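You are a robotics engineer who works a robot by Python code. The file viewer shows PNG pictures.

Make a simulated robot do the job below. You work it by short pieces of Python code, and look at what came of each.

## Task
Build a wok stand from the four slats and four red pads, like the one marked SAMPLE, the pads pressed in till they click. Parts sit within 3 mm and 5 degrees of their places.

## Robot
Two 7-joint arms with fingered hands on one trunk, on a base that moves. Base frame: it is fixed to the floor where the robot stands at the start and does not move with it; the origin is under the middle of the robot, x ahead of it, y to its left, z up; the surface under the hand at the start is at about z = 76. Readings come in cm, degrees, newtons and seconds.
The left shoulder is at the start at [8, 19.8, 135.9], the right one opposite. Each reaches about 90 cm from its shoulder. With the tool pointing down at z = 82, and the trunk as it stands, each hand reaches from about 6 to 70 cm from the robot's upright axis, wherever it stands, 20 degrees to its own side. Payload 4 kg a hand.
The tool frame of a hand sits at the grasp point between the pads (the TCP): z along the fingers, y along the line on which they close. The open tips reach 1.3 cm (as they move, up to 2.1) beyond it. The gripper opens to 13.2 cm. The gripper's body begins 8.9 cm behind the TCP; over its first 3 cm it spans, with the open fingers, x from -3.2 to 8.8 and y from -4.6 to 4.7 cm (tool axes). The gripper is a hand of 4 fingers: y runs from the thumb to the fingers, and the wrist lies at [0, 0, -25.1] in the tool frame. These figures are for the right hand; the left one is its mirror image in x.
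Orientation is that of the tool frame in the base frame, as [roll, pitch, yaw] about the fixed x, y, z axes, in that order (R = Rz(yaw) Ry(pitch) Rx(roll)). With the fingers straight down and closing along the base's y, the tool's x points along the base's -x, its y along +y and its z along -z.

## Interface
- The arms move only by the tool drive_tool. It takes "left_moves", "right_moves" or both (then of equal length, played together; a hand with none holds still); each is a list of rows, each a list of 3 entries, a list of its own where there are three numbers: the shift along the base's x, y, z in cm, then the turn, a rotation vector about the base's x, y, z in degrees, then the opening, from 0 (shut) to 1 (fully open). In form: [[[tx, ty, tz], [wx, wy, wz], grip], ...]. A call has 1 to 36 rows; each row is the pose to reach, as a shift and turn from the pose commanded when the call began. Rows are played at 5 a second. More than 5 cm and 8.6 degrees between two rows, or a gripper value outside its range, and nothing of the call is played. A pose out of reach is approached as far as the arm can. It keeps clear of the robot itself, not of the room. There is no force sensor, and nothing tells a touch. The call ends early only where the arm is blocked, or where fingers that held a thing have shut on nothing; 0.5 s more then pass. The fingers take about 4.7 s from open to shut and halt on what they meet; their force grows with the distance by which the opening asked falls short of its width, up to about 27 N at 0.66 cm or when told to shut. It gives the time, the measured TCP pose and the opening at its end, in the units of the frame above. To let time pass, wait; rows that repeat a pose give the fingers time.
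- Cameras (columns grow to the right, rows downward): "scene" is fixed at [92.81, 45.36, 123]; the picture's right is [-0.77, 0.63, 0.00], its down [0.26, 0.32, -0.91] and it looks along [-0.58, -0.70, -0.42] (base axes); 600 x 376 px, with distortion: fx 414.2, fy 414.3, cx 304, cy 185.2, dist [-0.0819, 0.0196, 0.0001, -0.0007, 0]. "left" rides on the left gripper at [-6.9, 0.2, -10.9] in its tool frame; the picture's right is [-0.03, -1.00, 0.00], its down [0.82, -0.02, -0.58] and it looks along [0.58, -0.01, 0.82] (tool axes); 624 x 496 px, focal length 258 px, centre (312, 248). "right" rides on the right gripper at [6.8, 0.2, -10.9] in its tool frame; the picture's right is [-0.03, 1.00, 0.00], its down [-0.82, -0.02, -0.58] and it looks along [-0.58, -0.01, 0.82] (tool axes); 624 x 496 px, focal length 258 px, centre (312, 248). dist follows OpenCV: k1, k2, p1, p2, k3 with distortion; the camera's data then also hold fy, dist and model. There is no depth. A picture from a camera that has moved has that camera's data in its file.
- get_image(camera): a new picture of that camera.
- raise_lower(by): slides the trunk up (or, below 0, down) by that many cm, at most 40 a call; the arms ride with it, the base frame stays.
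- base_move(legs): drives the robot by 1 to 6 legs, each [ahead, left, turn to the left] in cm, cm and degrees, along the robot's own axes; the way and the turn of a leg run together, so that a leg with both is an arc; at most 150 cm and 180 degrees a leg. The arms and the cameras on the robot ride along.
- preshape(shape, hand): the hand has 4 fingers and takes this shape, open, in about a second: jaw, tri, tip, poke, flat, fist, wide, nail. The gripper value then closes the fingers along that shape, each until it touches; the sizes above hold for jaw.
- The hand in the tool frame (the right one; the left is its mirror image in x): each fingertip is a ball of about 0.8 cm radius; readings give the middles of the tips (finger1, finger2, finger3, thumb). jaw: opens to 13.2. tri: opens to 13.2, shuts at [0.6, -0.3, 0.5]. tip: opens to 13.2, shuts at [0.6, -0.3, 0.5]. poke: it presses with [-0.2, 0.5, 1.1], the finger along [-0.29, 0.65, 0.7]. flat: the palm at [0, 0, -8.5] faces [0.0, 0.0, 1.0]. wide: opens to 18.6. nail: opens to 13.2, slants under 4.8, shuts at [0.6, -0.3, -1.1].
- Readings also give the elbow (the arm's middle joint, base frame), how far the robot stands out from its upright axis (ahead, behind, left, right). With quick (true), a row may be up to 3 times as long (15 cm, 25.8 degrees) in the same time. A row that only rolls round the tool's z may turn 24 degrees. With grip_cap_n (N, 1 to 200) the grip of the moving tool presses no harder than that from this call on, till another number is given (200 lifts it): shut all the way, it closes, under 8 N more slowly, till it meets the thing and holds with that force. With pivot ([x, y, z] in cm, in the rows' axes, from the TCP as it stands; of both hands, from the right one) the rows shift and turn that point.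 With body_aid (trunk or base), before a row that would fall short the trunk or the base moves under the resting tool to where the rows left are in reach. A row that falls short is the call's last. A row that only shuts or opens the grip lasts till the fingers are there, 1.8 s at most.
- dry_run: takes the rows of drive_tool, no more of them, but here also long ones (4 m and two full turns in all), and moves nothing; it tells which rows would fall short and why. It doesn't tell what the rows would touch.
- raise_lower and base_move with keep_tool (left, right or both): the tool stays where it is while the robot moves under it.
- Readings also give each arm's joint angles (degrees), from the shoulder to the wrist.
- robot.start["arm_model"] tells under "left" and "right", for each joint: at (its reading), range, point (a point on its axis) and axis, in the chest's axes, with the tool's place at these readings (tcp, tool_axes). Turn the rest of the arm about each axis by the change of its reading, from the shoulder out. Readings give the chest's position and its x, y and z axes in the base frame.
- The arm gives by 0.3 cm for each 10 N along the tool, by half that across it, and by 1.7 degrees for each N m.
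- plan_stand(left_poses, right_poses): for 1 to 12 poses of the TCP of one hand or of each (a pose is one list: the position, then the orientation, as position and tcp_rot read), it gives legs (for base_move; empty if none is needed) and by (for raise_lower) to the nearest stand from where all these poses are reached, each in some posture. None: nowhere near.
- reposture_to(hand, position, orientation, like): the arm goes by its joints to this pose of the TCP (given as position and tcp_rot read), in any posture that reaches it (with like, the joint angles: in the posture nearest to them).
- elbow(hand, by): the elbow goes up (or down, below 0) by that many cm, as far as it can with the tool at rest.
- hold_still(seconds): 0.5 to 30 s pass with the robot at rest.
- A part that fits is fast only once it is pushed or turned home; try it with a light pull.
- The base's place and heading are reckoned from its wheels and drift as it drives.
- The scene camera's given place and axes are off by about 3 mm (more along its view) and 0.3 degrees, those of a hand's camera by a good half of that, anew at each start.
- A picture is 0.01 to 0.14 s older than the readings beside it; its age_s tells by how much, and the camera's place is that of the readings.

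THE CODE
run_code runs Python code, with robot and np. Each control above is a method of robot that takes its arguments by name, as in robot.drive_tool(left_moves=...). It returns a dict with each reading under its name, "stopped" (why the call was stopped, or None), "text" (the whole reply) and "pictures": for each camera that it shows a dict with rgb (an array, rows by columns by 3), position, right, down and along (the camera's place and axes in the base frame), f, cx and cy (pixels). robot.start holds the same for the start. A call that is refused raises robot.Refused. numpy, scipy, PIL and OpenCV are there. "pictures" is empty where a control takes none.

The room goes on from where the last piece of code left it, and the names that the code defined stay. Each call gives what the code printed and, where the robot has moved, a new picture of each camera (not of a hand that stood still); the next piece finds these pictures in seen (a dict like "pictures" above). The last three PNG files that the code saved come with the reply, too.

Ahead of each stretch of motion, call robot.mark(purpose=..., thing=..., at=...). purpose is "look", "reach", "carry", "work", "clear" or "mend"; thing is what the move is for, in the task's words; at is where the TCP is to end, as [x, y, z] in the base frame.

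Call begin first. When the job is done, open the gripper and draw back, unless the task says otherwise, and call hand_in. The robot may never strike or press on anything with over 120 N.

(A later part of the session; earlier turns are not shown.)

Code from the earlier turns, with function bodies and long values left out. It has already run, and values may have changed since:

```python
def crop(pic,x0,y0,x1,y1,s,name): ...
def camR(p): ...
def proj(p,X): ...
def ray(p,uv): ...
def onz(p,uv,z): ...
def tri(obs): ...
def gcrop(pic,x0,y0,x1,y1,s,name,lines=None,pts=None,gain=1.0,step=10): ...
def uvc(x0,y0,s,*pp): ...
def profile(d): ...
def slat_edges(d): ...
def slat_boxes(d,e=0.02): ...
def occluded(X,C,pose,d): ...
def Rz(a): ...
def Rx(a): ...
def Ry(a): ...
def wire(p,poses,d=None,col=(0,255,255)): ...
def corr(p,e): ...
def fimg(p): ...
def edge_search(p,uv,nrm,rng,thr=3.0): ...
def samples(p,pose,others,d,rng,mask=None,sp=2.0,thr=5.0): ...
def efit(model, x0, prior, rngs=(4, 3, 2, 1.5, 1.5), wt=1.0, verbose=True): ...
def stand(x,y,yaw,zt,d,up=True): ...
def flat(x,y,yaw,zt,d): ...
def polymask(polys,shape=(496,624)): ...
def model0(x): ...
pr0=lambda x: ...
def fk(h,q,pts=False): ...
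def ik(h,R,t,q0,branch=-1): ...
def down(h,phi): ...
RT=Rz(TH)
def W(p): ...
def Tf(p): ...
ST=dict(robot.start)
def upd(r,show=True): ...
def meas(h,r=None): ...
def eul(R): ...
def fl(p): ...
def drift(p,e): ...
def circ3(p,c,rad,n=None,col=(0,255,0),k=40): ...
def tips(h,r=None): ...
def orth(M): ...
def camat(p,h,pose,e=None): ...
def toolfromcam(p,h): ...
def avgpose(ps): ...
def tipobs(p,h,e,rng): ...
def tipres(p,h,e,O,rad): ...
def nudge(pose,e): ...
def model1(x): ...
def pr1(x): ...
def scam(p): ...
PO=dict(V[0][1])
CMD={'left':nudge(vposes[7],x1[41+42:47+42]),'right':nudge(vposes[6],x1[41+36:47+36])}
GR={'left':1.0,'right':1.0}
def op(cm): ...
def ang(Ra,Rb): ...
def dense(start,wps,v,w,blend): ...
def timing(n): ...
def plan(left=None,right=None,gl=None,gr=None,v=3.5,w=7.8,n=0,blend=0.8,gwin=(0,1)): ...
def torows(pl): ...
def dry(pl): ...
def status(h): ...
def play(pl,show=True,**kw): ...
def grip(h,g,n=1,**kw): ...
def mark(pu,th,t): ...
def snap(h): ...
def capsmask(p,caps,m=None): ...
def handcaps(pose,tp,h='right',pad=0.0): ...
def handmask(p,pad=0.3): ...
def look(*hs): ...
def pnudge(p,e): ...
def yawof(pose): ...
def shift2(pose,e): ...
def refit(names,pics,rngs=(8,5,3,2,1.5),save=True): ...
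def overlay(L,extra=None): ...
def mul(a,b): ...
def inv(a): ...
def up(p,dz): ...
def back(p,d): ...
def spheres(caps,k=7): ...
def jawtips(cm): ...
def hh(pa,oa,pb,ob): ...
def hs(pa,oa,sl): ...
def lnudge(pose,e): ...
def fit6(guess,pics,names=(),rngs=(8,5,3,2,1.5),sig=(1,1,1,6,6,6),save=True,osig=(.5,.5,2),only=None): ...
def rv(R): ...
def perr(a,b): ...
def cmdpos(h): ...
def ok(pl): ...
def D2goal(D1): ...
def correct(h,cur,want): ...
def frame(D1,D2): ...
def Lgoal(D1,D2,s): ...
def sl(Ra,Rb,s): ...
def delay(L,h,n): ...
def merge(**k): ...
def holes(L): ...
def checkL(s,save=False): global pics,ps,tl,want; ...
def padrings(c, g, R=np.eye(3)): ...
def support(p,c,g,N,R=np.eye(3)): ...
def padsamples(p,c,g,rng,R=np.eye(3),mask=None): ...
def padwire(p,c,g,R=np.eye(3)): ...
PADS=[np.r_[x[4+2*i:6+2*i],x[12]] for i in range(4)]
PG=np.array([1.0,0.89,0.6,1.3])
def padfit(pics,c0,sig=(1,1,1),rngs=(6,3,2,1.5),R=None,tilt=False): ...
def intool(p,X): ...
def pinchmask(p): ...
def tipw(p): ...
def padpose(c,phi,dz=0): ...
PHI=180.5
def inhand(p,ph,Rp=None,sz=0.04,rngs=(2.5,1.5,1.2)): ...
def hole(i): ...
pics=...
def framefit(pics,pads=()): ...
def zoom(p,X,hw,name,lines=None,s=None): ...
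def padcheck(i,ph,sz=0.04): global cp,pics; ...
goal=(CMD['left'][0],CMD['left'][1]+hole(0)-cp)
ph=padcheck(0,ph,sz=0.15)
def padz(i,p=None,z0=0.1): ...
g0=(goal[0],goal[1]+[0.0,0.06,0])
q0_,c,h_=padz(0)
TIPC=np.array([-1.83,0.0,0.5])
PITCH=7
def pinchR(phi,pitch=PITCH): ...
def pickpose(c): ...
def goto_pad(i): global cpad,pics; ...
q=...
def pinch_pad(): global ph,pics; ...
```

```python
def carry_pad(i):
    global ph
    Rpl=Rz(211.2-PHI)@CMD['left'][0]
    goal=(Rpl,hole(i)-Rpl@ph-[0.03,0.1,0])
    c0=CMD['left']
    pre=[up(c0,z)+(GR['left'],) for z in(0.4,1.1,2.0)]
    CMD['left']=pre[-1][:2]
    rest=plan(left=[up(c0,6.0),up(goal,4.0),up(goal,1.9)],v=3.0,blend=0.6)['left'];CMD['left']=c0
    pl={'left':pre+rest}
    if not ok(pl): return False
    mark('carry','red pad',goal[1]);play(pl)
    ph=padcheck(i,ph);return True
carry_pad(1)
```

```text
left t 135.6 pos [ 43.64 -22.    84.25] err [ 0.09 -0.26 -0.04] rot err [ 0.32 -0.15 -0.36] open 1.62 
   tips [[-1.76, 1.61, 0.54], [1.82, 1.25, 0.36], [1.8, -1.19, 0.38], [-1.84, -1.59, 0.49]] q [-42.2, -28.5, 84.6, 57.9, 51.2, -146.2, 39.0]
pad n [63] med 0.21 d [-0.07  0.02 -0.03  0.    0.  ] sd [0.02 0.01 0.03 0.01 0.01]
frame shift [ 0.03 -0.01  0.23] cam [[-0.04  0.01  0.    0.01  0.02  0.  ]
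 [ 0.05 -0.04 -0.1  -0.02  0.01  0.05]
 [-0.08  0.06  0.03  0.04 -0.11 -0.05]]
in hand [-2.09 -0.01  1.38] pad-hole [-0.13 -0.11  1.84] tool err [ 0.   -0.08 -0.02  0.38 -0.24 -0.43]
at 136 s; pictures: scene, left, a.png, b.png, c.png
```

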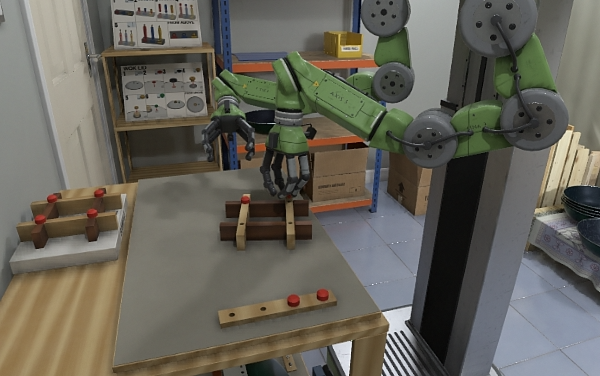

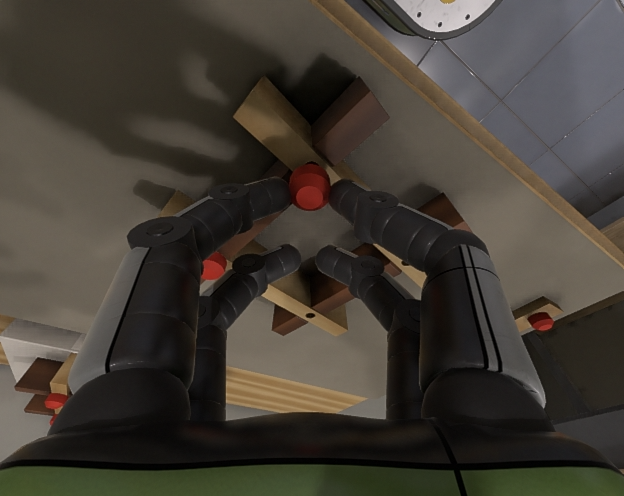

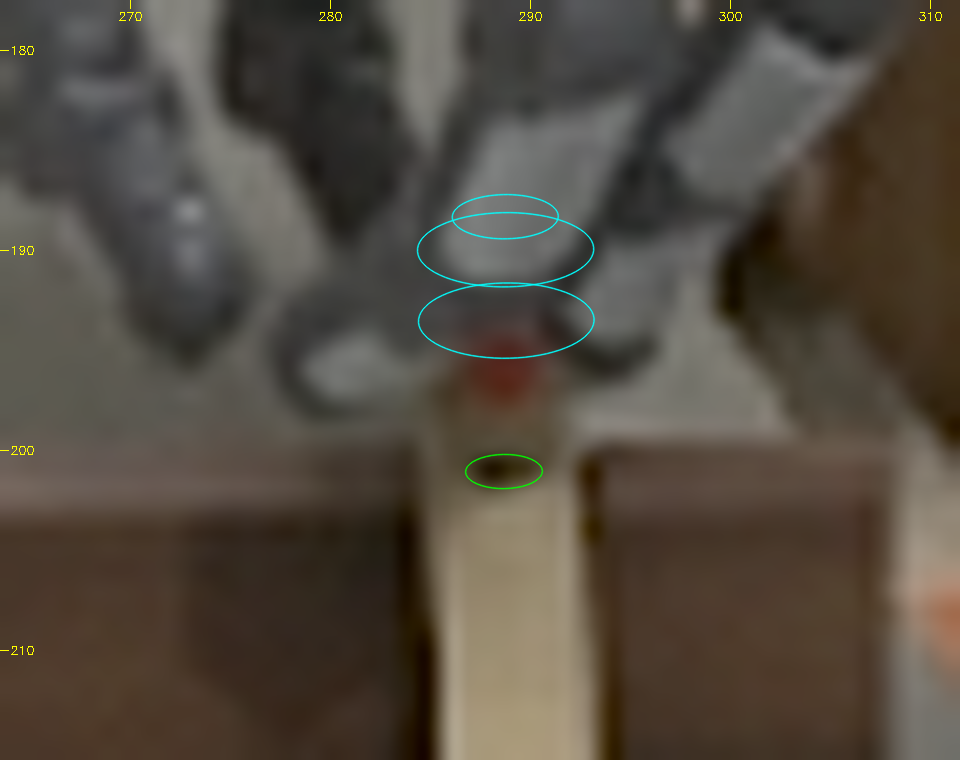

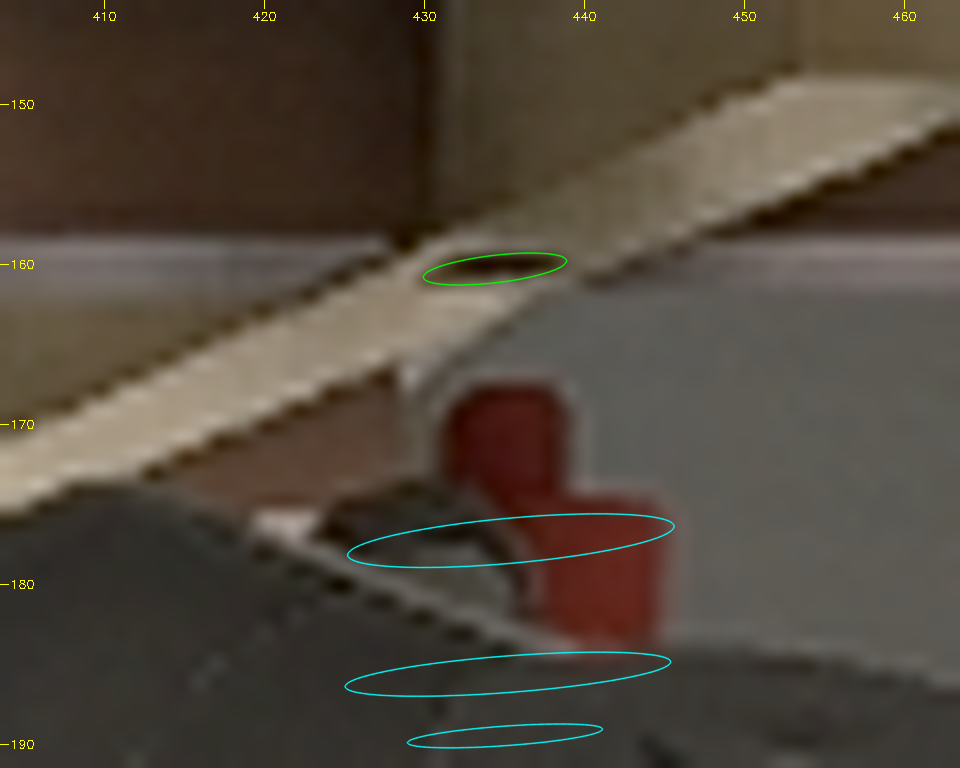

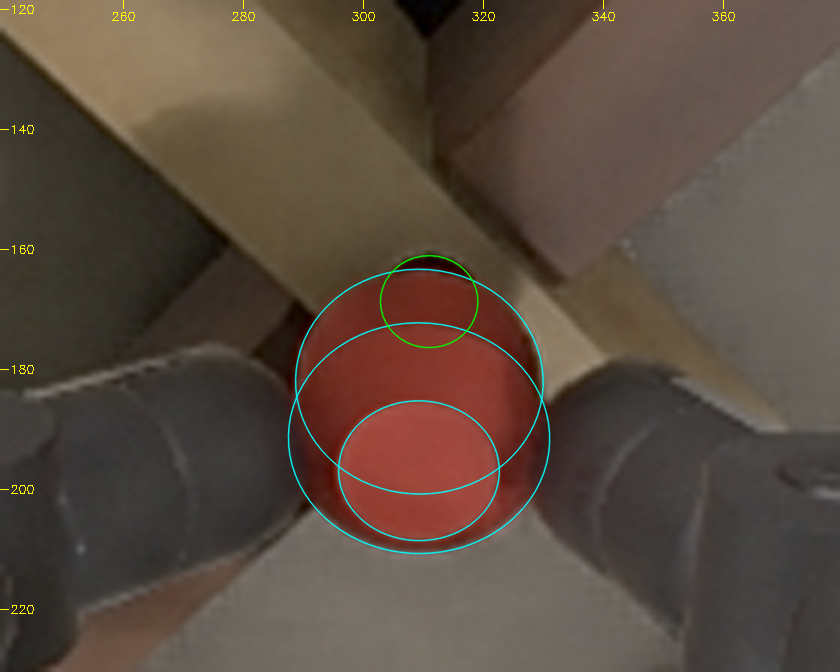

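```python
def insert_pad(i,adj=(0,0,0)):
    global goal,ph
    goal=(CMD['left'][0],CMD['left'][1]+hole(i)-cp+np.array(adj))
    mark('work','red pad',goal[1])
    play({'left':[up(goal,z)+(GR['left'],) for z in(1.5,1.15,0.85,0.55,0.3)]})
    ph=padcheck(i,ph,sz=0.1)
insert_pad(1,(-0.04,0,0))
```

```text
left t 137.1 pos [ 43.56 -21.79  82.76] err [-0.08 -0.15  0.01] rot err [ 0.23 -0.17 -0.38] open 1.7 
   tips [[-1.8, 1.68, 0.53], [1.8, 1.28, 0.52], [1.77, -1.37, 0.51], [-1.74, -1.72, 0.51]] q [-42.0, -28.4, 81.4, 59.6, 48.9, -143.1, 36.7]
pad n [63] med 0.09 d [ 0.02 -0.   -0.02  0.    0.  ] sd [0.03 0.01 0.05 0.01 0.01]
frame shift [-0.   -0.02 -0.06] cam [[-0.05  0.    0.01  0.01  0.02 -0.01]
 [ 0.01 -0.01 -0.13  0.    0.01  0.05]
 [-0.05  0.05 -0.11  0.01 -0.04 -0.01]]
in hand [-2.08 -0.    1.41] pad-hole [-0.07  0.04  0.25] tool err [-0.04 -0.05 -0.05  0.29 -0.19 -0.42]
at 137 s; pictures: scene, left, a.png, b.png, c.png
```

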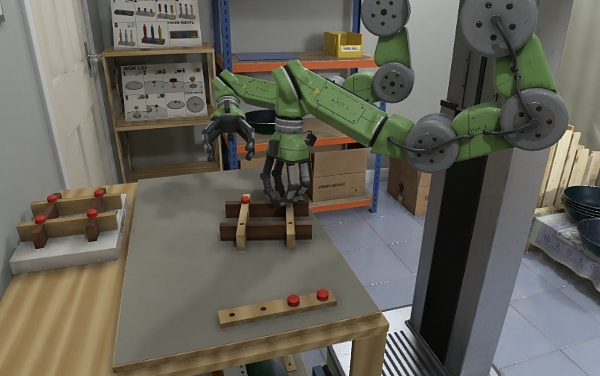

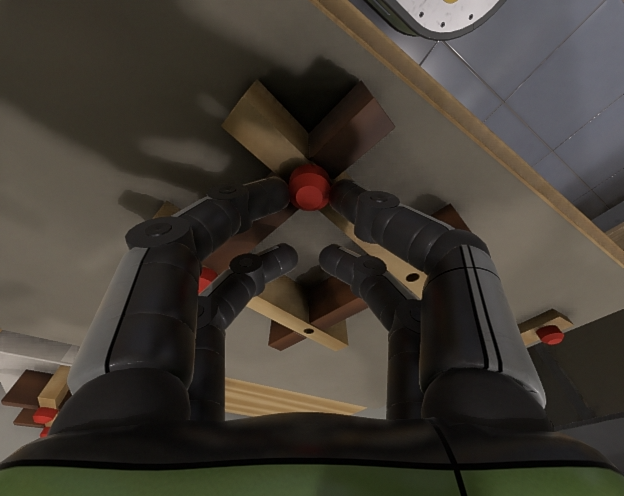

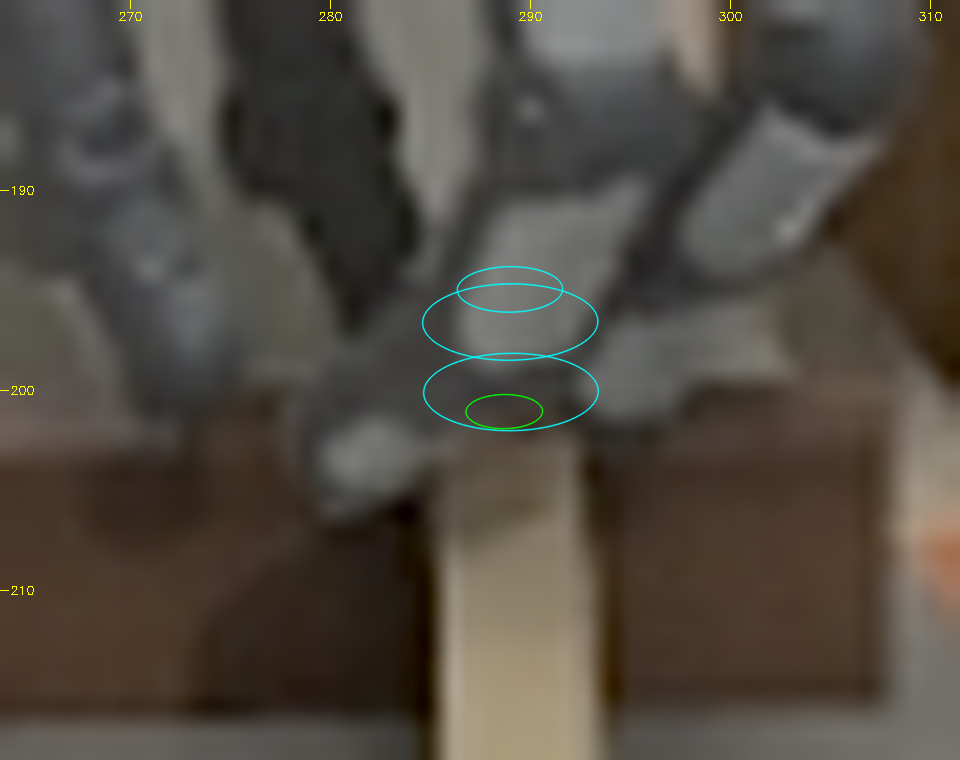

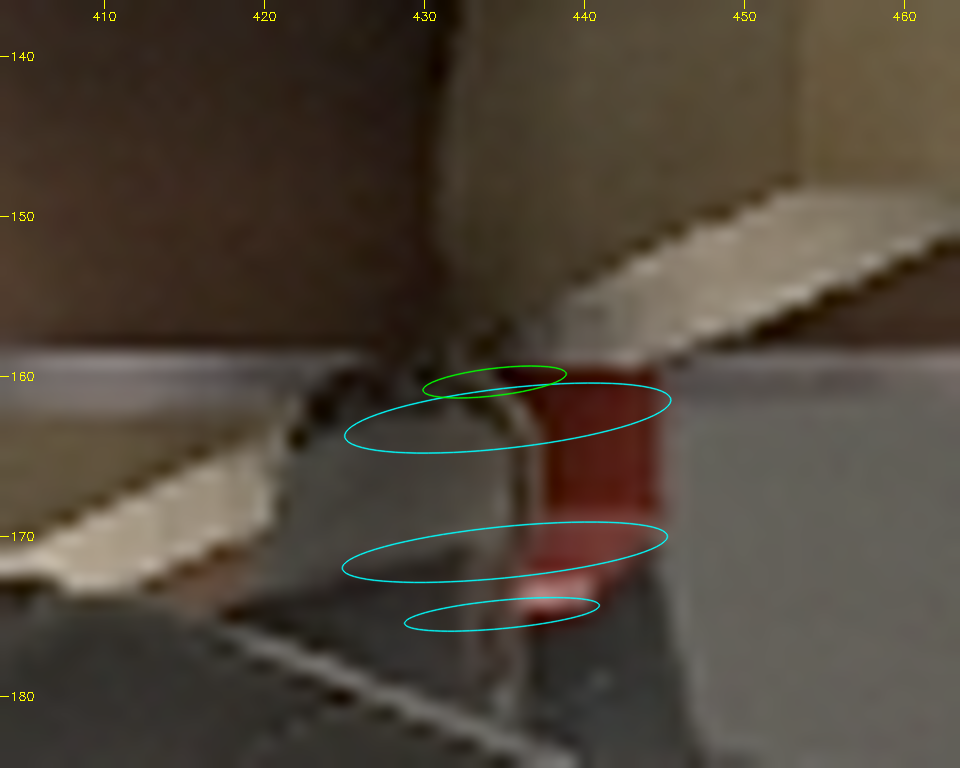

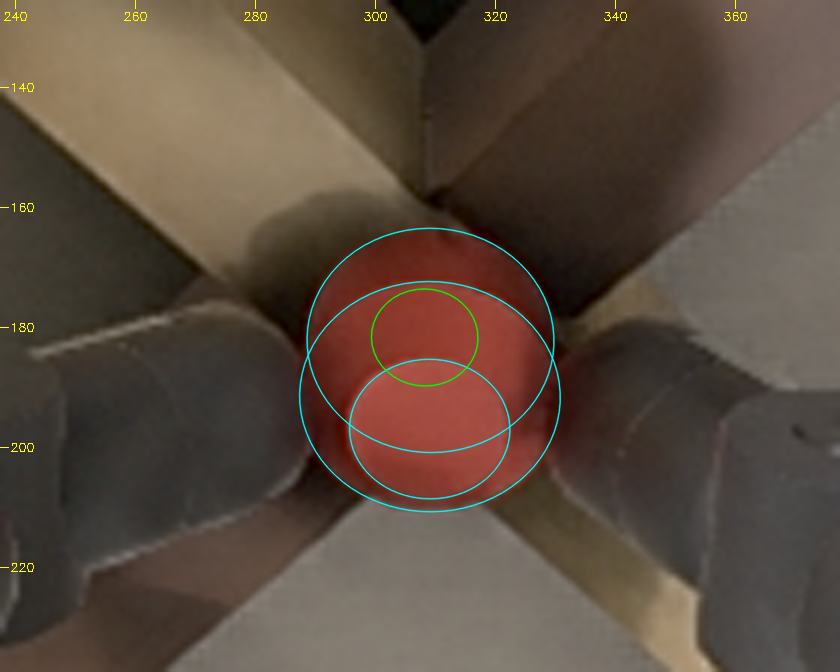

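```python
def over(i,z,pitch=0):
    R=pinchR(211.2,pitch);return R,hole(i)+[0,0,z]-R@np.array([-1.84,-0.03,0.5])-BIAS
def press_pad(i):
    global BIAS
    BIAS=(pics[2]['tool'][1]-CMD['left'][1])*[1,1,0]
    a={'left':[CMD['left']+(op(2.3),),up(CMD['left'],0.1)+(op(2.8),),over(i,2.1,4)+(op(2.8),),over(i,3.05,1)+(op(2.3),),over(i,3.15)+(op(1.6),),over(i,3.15)+(0.0,)]}
    if not ok(a): return
    play(a,False,grip_cap_n=25)
    q,c,h_=padz(i);zoom(q,h_+[0,0,.7],30,'a.png',padwire(q,h_,PG))
    assert c[2]-h_[2]<0.5
    mark('work','red pad',over(i,2.25)[1])
    play({'left':[over(i,2.25+z)+(0.0,) for z in(0.5,0.1,-0.3,-0.7,-1.0)]})
    q,c,h_=padz(i);zoom(q,h_+[0,0,.7],30,'b.png',padwire(q,h_,PG))
press_pad(1)
```

```text
frame shift [ 0.02  0.04 -0.01] cam [[-0.   -0.   -0.11 -0.02  0.02  0.  ]]
pad n [38] med 0.12 d [-0.01  0.    0.03 -0.   -0.  ] sd [0.02 0.03 0.03 0.01 0.01]
pad 1 gap [-0.01  0.    0.13]
left t 141.7 pos [ 43.72 -21.83  83.48] err [ 0.05 -0.14  0.93] rot err [-0.62  0.11  0.  ] open 0.18 
   tips [[-1.76, 0.34, 0.33], [1.88, 0.61, 0.48], [1.88, -0.51, 0.41], [-1.74, -0.78, 0.45]] q [-37.1, -27.0, 85.1, 53.5, 58.0, -144.8, 36.3]
frame shift [0.01 0.08 0.1 ] cam [[-0.   -0.   -0.14  0.    0.04 -0.  ]]
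pad n [32] med 0.12 d [ 0.01 -0.   -0.11 -0.    0.  ] sd [0.02 0.03 0.03 0.01 0.01]
pad 1 gap [ 0.01 -0.   -0.01]
at 142 s; pictures: scene, left, a.png, b.png
```

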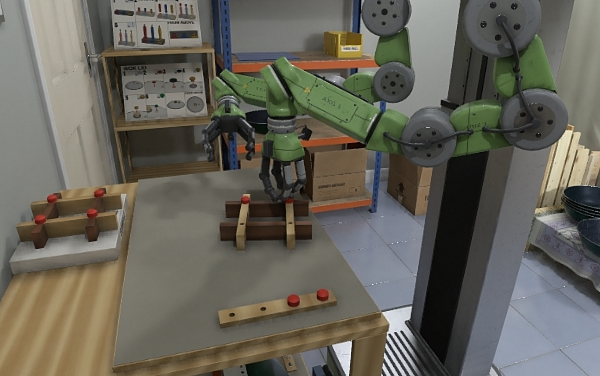

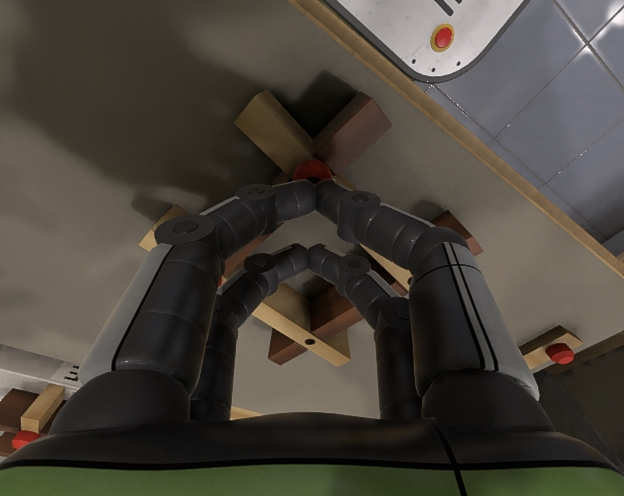

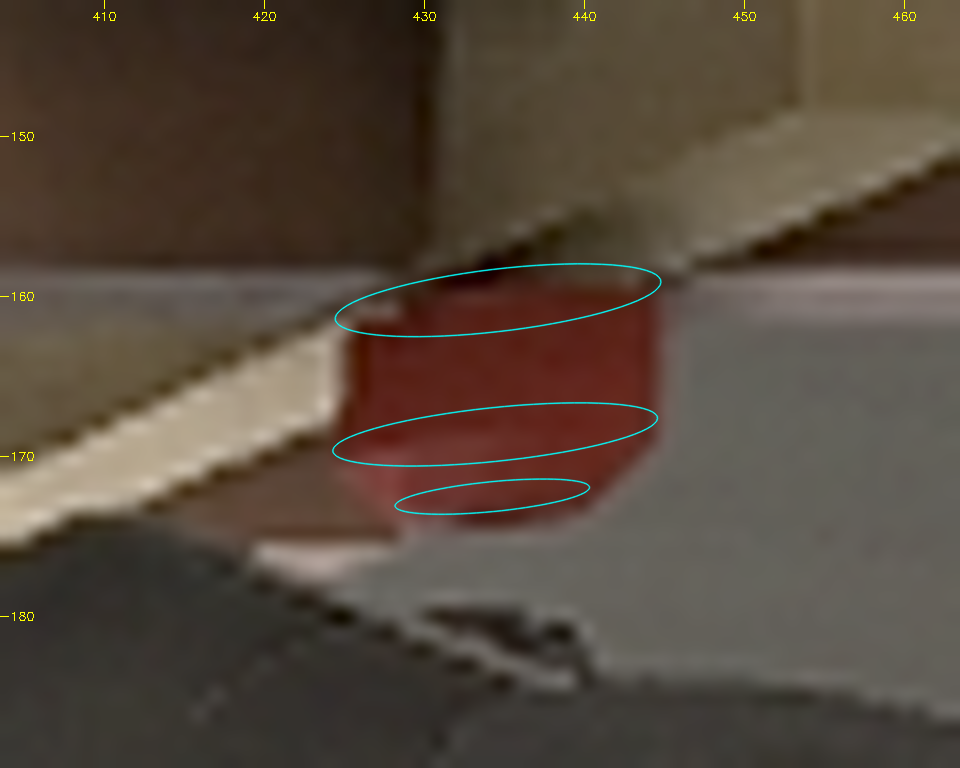

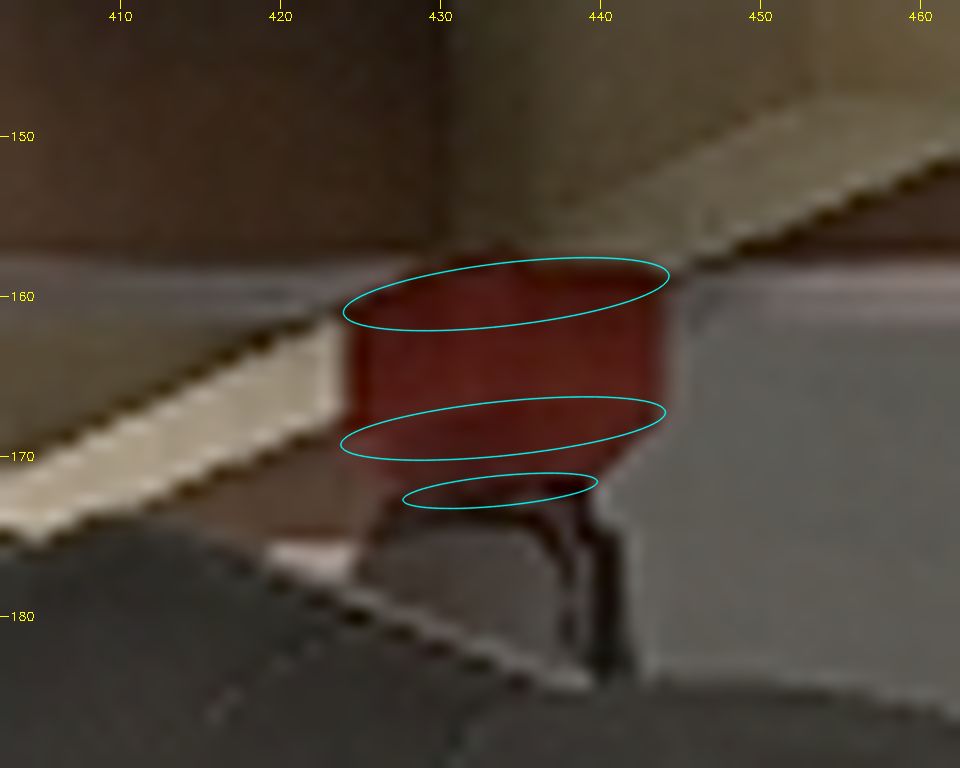

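```python
DONE=[0,1]
def goto_pad(i):
    global pics,cpad
    c=PADS[i]+[0,-0.08,0.05];g=pickpose(c)
    pl=plan(left=[(CMD['left'][0],np.r_[CMD['left'][1][:2],86.0]),up(g,5.0),up(g,1.6)],gl=op(3.3),v=3.0,blend=0.5,gwin=(0.15,.7))
    if not ok(pl): return False
    mark('reach','red pad',g[1]);play(pl)
    pics=look('scene','right','left')
    cpad=padfit([pics[2]],c,sig=(1,1,.06));print(cpad,perr(pics[2]['tool'],CMD['left']))
    zoom(pics[2],cpad,70,'c.png',padwire(pics[2],cpad,PG));return True
if goto_pad(2):
    q,c,h_=padz(1,pics[1]);zoom(q,c+[0,0,.7],30,'b.png',padwire(q,h_,PG))
```

```text
left t 145.1 pos [62.22  3.17 81.68] err [0.06 0.04 0.23] rot err [0.07 0.19 0.1 ] open 3.23 
   tips [[-1.77, 2.38, 0.52], [1.87, 2.41, 0.5], [1.8, -2.35, 0.46], [-1.75, -2.35, 0.45]] q [11.4, -27.5, 70.7, 72.3, 55.0, -139.5, -46.3]
pad n [85] med 0.12 d [ 0.09 -0.02  0.02  0.   -0.  ] sd [0.02 0.01 0.05 0.01 0.01]
[60.63  3.77 78.3 ] [0.13 0.15 0.24 0.08 0.19 0.09]
frame shift [-0.11  0.09  0.01] cam [[ 0.   -0.   -0.13 -0.02  0.02 -0.  ]]
pad n [40] med 0.16 d [ 0.01 -0.   -0.07  0.    0.  ] sd [0.02 0.03 0.03 0.01 0.01]
pad 1 gap [ 0.01 -0.    0.03]
at 145 s; pictures: scene, left, c.png, b.png
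```

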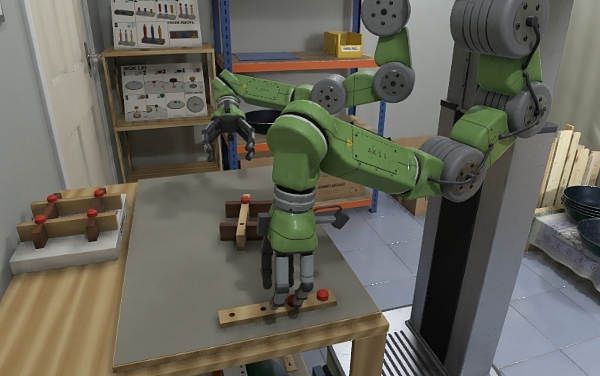

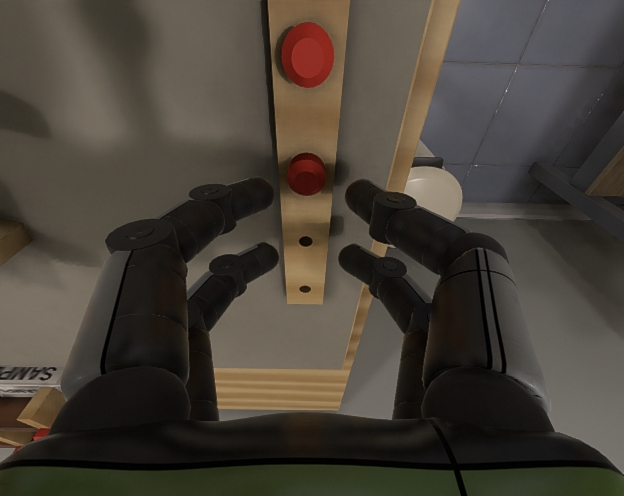

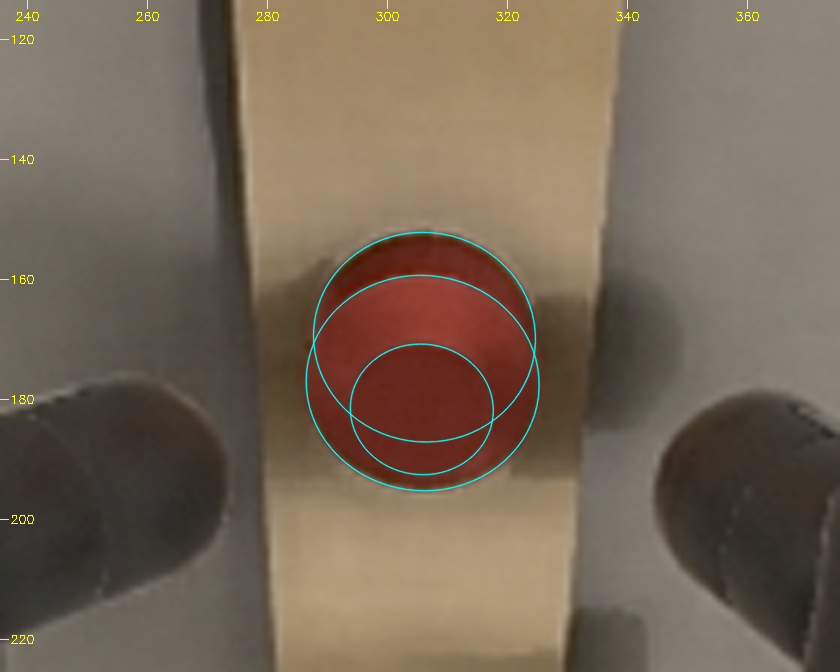

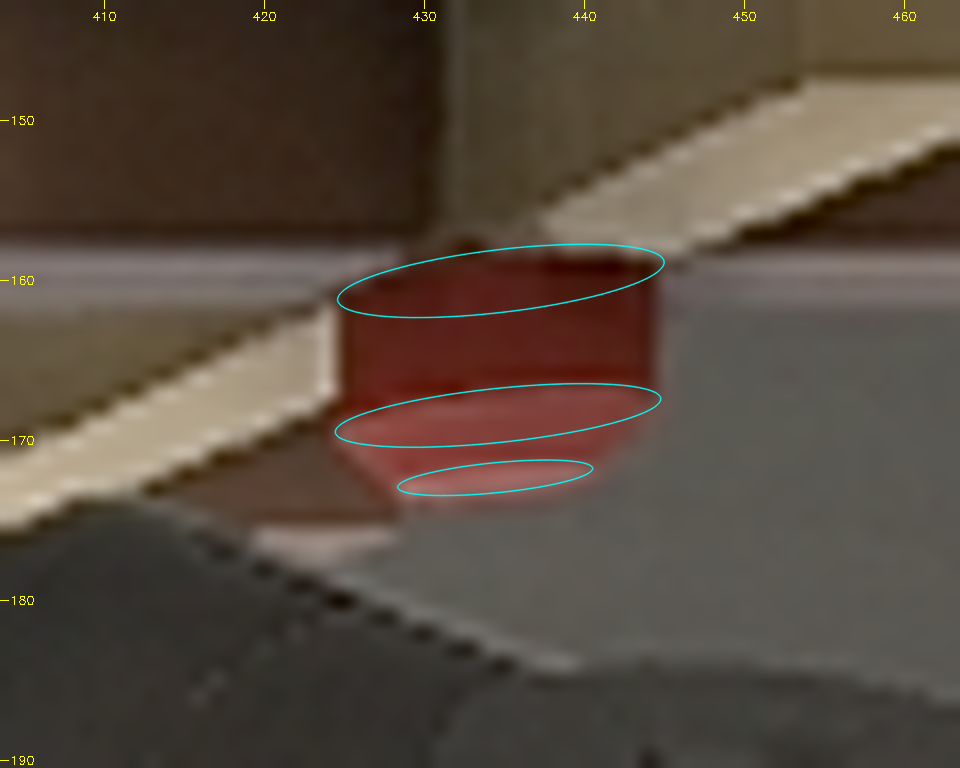

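```python
pinch_pad()
if np.abs(ph-[-1.98,0,1.36]).max()<0.15 and ST['left_opening']>1.3:
    carry_pad(2)
```

```text
pad n [90] med 0.13 d [-0.04 -0.   -0.03 -0.    0.  ] sd [0.03 0.01 0.05 0.01 0.01]
off [-0.   -0.06 -0.06]
left t 147.6 pos [62.11  2.98 79.8 ] err [-0.03 -0.02  0.01] rot err [0.07 0.19 0.1 ] open 1.87 
   tips [[-1.87, 1.65, 0.38], [1.82, 0.65, 0.14], [1.84, -0.63, 0.05], [-1.78, -1.52, 0.38]] q [11.0, -26.9, 67.2, 73.3, 52.3, -135.9, -48.6]
pad n [60] med 0.07 d [-0.02  0.02  0.    0.   -0.  ] sd [0.02 0.02 0.04 0.01 0.01]
[-1.96 -0.02  1.32]
left t 151.1 pos [ 57.42 -19.54  84.18] err [-0.07  0.1  -0.07] rot err [ 0.38  0.16 -0.15] open 1.57 
   tips [[-1.78, 1.57, 0.55], [1.85, 1.07, 0.32], [1.84, -1.12, 0.47], [-1.78, -1.69, 0.52]] q [-23.8, -11.8, 80.3, 42.0, 44.6, -135.6, 14.0]
pad n [63] med 0.2 d [-0.08  0.03 -0.03  0.   -0.  ] sd [0.02 0.01 0.03 0.01 0.01]
frame shift [-0.02  0.07  0.01] cam [[-0.01  0.02  0.    0.02  0.01  0.  ]
 [ 0.02 -0.04 -0.12  0.   -0.02  0.05]
 [-0.04  0.05 -0.07  0.05 -0.03 -0.08]]
in hand [-2.04 -0.06  1.34] pad-hole [-0.07 -0.    1.84] tool err [ 0.01  0.12 -0.03  0.41  0.1  -0.24]
at 151 s; pictures: scene, left, a.png, b.png, c.png
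```

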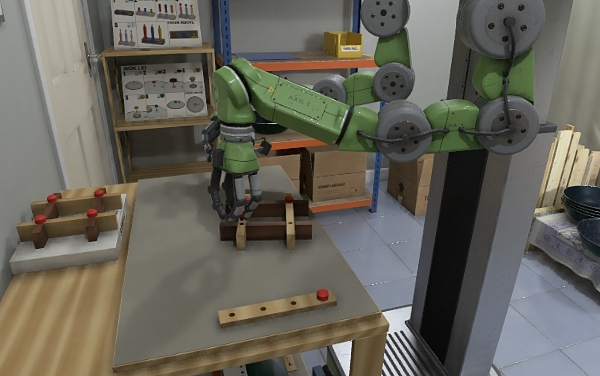

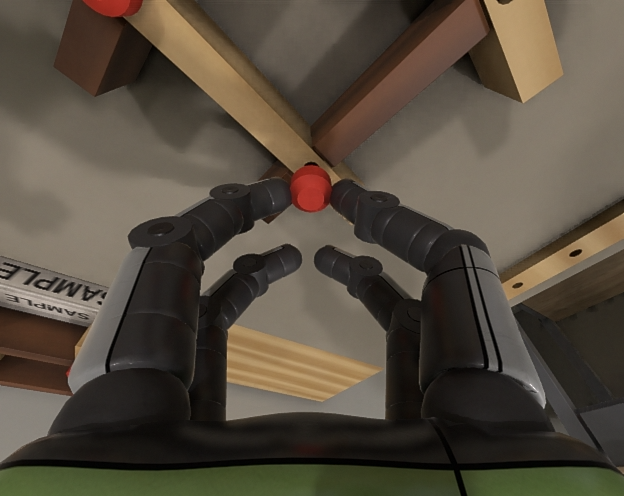

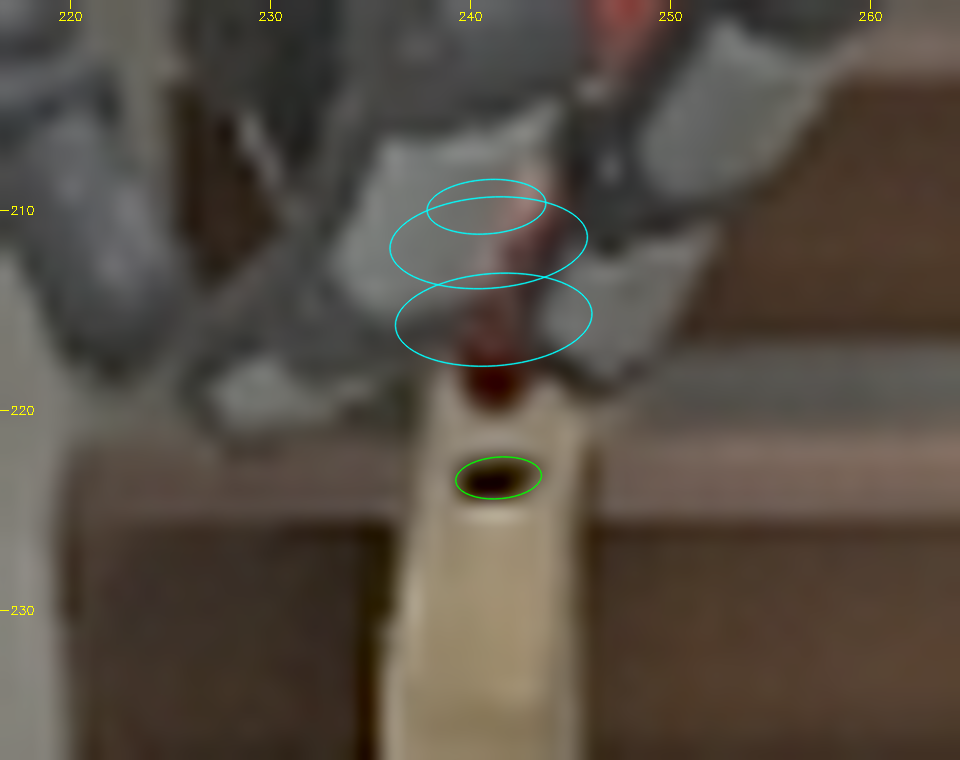

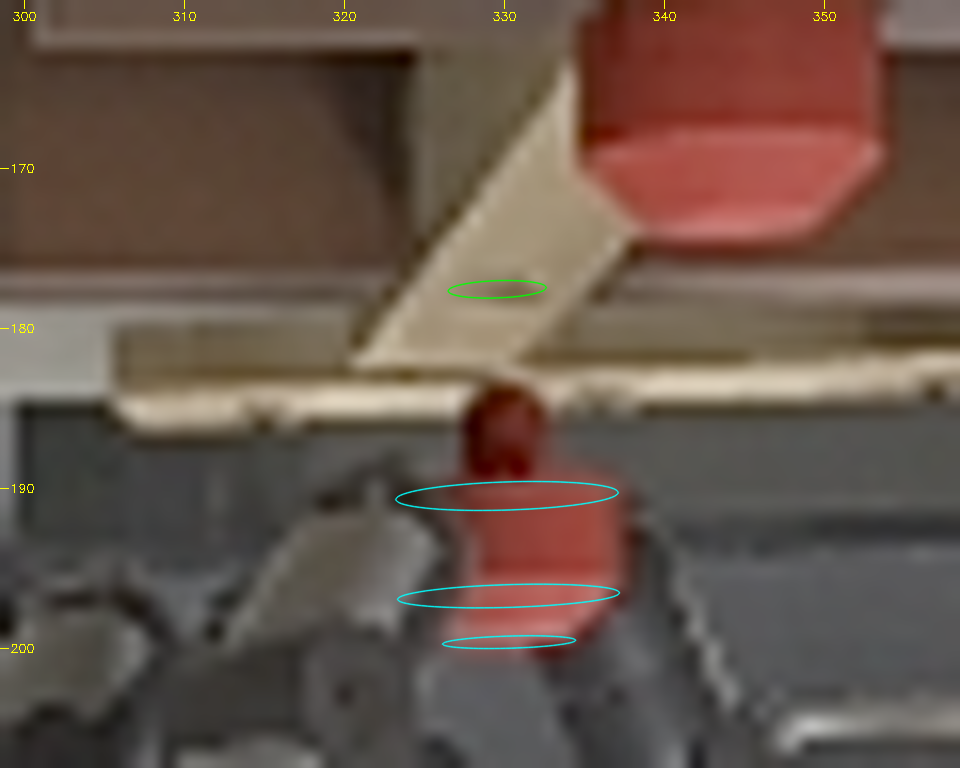

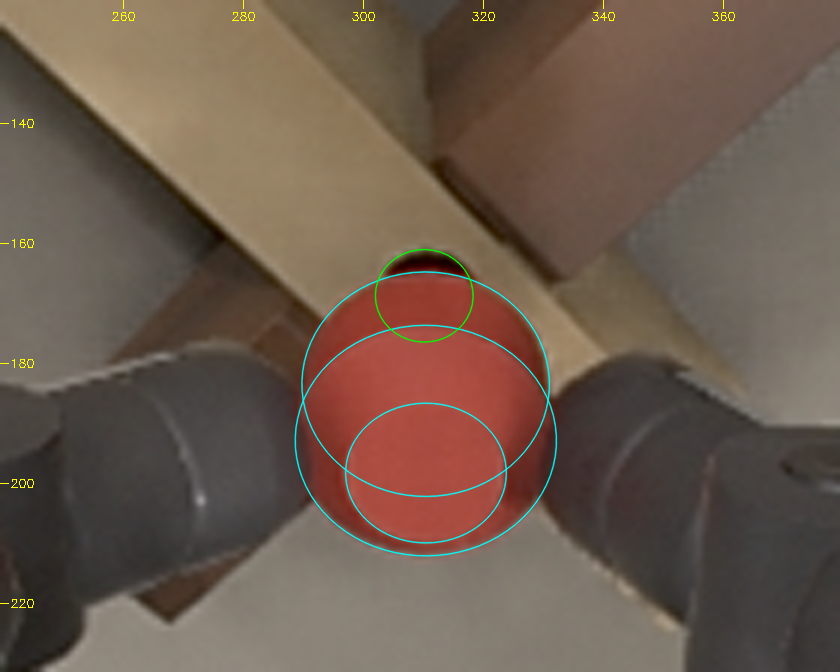

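```python
insert_pad(2,(-0.02,0,0))
e=cp-hole(2)
if np.abs(e[:2]).max()<0.12 and e[2]<0.42 and abs(ph[2]-1.35)<0.15:
    press_pad(2)
```

```text
left t 152.6 pos [ 57.56 -19.59  82.64] err [ 0.03  0.05 -0.08] rot err [ 0.03 -0.2  -0.1 ] open 1.65 
   tips [[-1.78, 1.57, 0.55], [1.79, 1.19, 0.38], [1.76, -1.21, 0.38], [-1.78, -1.69, 0.52]] q [-23.9, -12.0, 77.8, 43.3, 42.4, -132.4, 12.0]
pad n [61] med 0.19 d [ 0.01  0.03 -0.03 -0.    0.  ] sd [0.03 0.01 0.06 0.01 0.01]
frame shift [-0.01  0.   -0.07] cam [[-0.    0.02 -0.    0.02 -0.    0.  ]
 [ 0.02 -0.04 -0.12  0.   -0.02  0.07]
 [-0.03  0.04 -0.01  0.09 -0.08 -0.08]]
in hand [-2.03 -0.09  1.38] pad-hole [-0.02 -0.01  0.27] tool err [ 0.01  0.05 -0.02  0.14 -0.23 -0.25]
frame shift [ 0.02  0.05 -0.05] cam [[-0.   -0.   -0.11 -0.01 -0.02  0.  ]]
pad n [30] med 0.13 d [-0.    0.    0.02 -0.   -0.  ] sd [0.03 0.03 0.04 0.01 0.01]
pad 2 gap [-0.    0.    0.12]
left t 157.2 pos [ 57.64 -19.79  83.62] err [ 0.1  -0.24  1.07] rot err [-0.44  0.24 -0.1 ] open 0.1 
   tips [[-1.84, 0.36, 0.32], [1.78, 0.58, 0.54], [1.8, -0.57, 0.49], [-1.81, -0.79, 0.5]] q [-20.3, -6.6, 79.6, 34.6, 52.3, -137.1, 13.6]
frame shift [ 0.1  -0.08  0.03] cam [[-0.    0.   -0.19 -0.02  0.03  0.  ]]
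pad n [27] med 0.23 d [ 0.   -0.   -0.09 -0.    0.  ] sd [0.03 0.03 0.04 0.01 0.01]
pad 2 gap [ 0.   -0.    0.01]
at 157 s; pictures: scene, left, c.png, a.png, b.png
```

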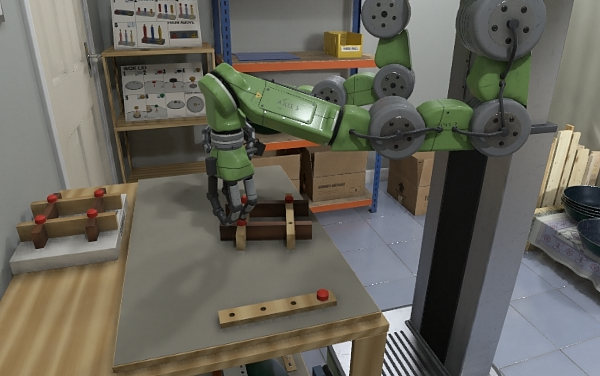

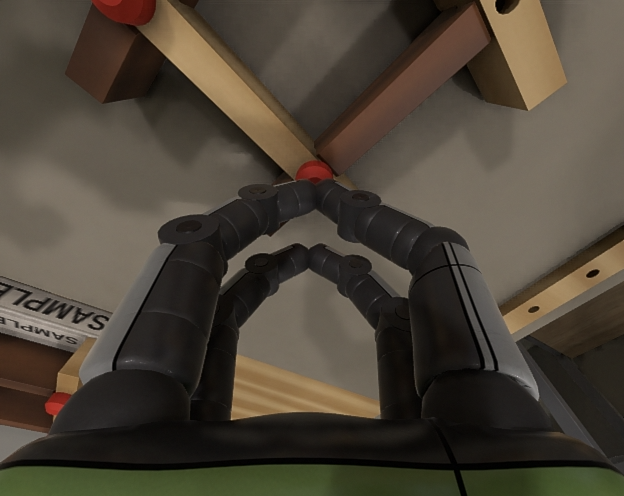

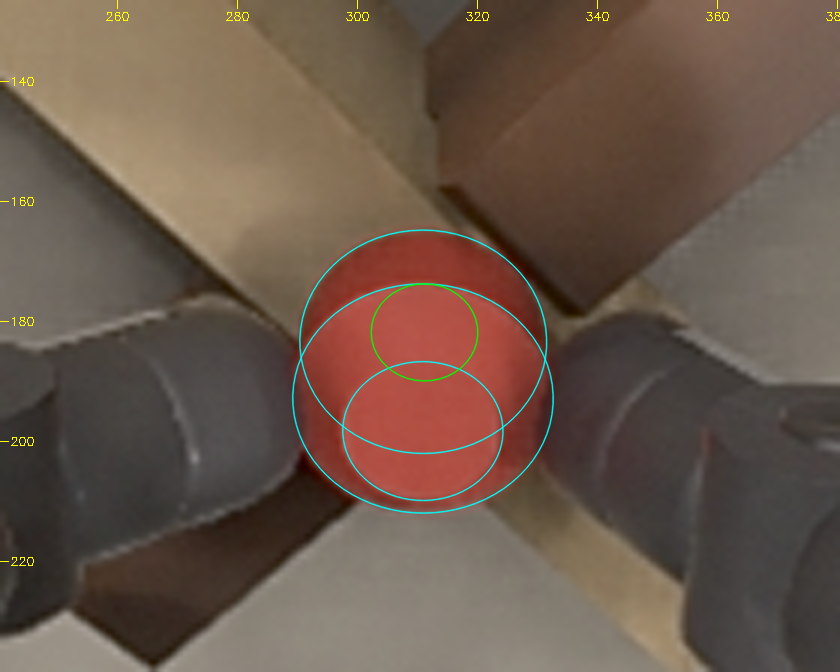

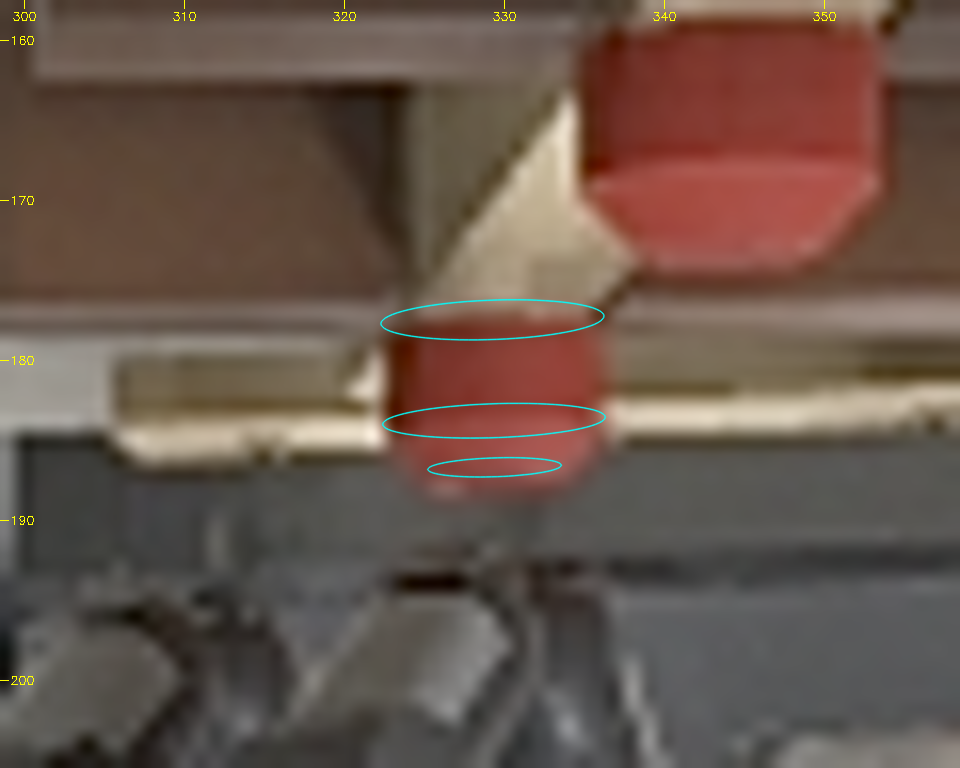

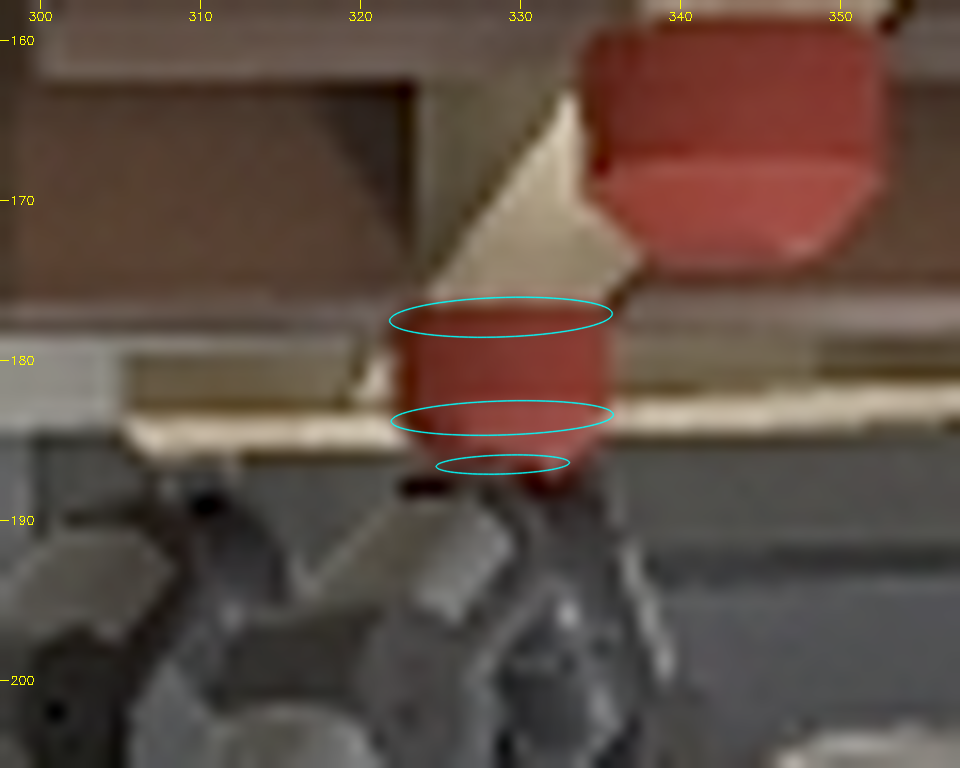

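```python
DONE=[0,1,2]
if goto_pad(3):
    q,c,h_=padz(2,pics[1]);zoom(q,c+[0,0,.7],30,'b.png',padwire(q,h_,PG))
```

```text
STOPPED stopped in row 11 (left hand): the arm was blocked (arm near the robot's body); the commanded pose is now the measured one
time: 161.8
left_position: [57.55, 0.59, 85.04]
left_tcp_rot: [179.6, -5.7, -16.6]
left_opening: 3.26
left_shape: tri
left_fingertips: [[-1.72, 2.45, 0.45], [1.77, 2.37, 0.49], [1.79, -2.45, 0.58], [-1.73, -2.42, 0.45]]
left_joint angles: [5.0, -42.8, 89.0, 70.5, 57.5, -144.2, -31.6]
left_elbow: [28.0, 10.69, 99.74]
right_position: [45.31, -42.46, 88.05]
right_tcp_rot: [179.9, 60.1, -120.6]
right_opening: 7.93
right_shape: jaw
right_fingertips: [[1.71, 4.75, 0.71], [-1.76, 4.81, 0.48], [-1.88, -4.71, 0.63], [1.77, -4.86, 0.47]]
right_joint angles: [32.9, -11.7, 74.0, 35.8, 127.3, -155.6, -119.0]
right_elbow: [16.46, -35.92, 100.08]
left joints allow a turn about the tool's z of: [150.0, -200.0]
trunk travel left (down, up): [-61.9, 22.1]
robot x, y, heading: [9.61, -3.62, -22.6]
stands out: [54.8, 27.5, 29.0, 49.2]
chest position: [9.69, -3.8, 120.92]
chest axes: [[0.9218, -0.3876, -0.0021], [0.3876, 0.9218, 0.0009], [0.0016, -0.0017, 1.0]]
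stopped in row 11 (left hand): the arm was blocked (arm near the robot's body); the commanded pose is now the measured one
Traceback (most recent call last):
  File "code66", line 3, in <module>
    if goto_pad(3):
       ~~~~~~~~^^^
  File "code63", line 8, in goto_pad
    mark('reach','red pad',g[1]);play(pl)
                                 ~~~~^^^^
  File "code16", line 51, in play
    print(r['text']);raise RuntimeError('stopped')
                     ^^^^^^^^^^^^^^^^^^^^^^^^^^^^^
RuntimeError: stopped
at 162 s; pictures: scene, left
```

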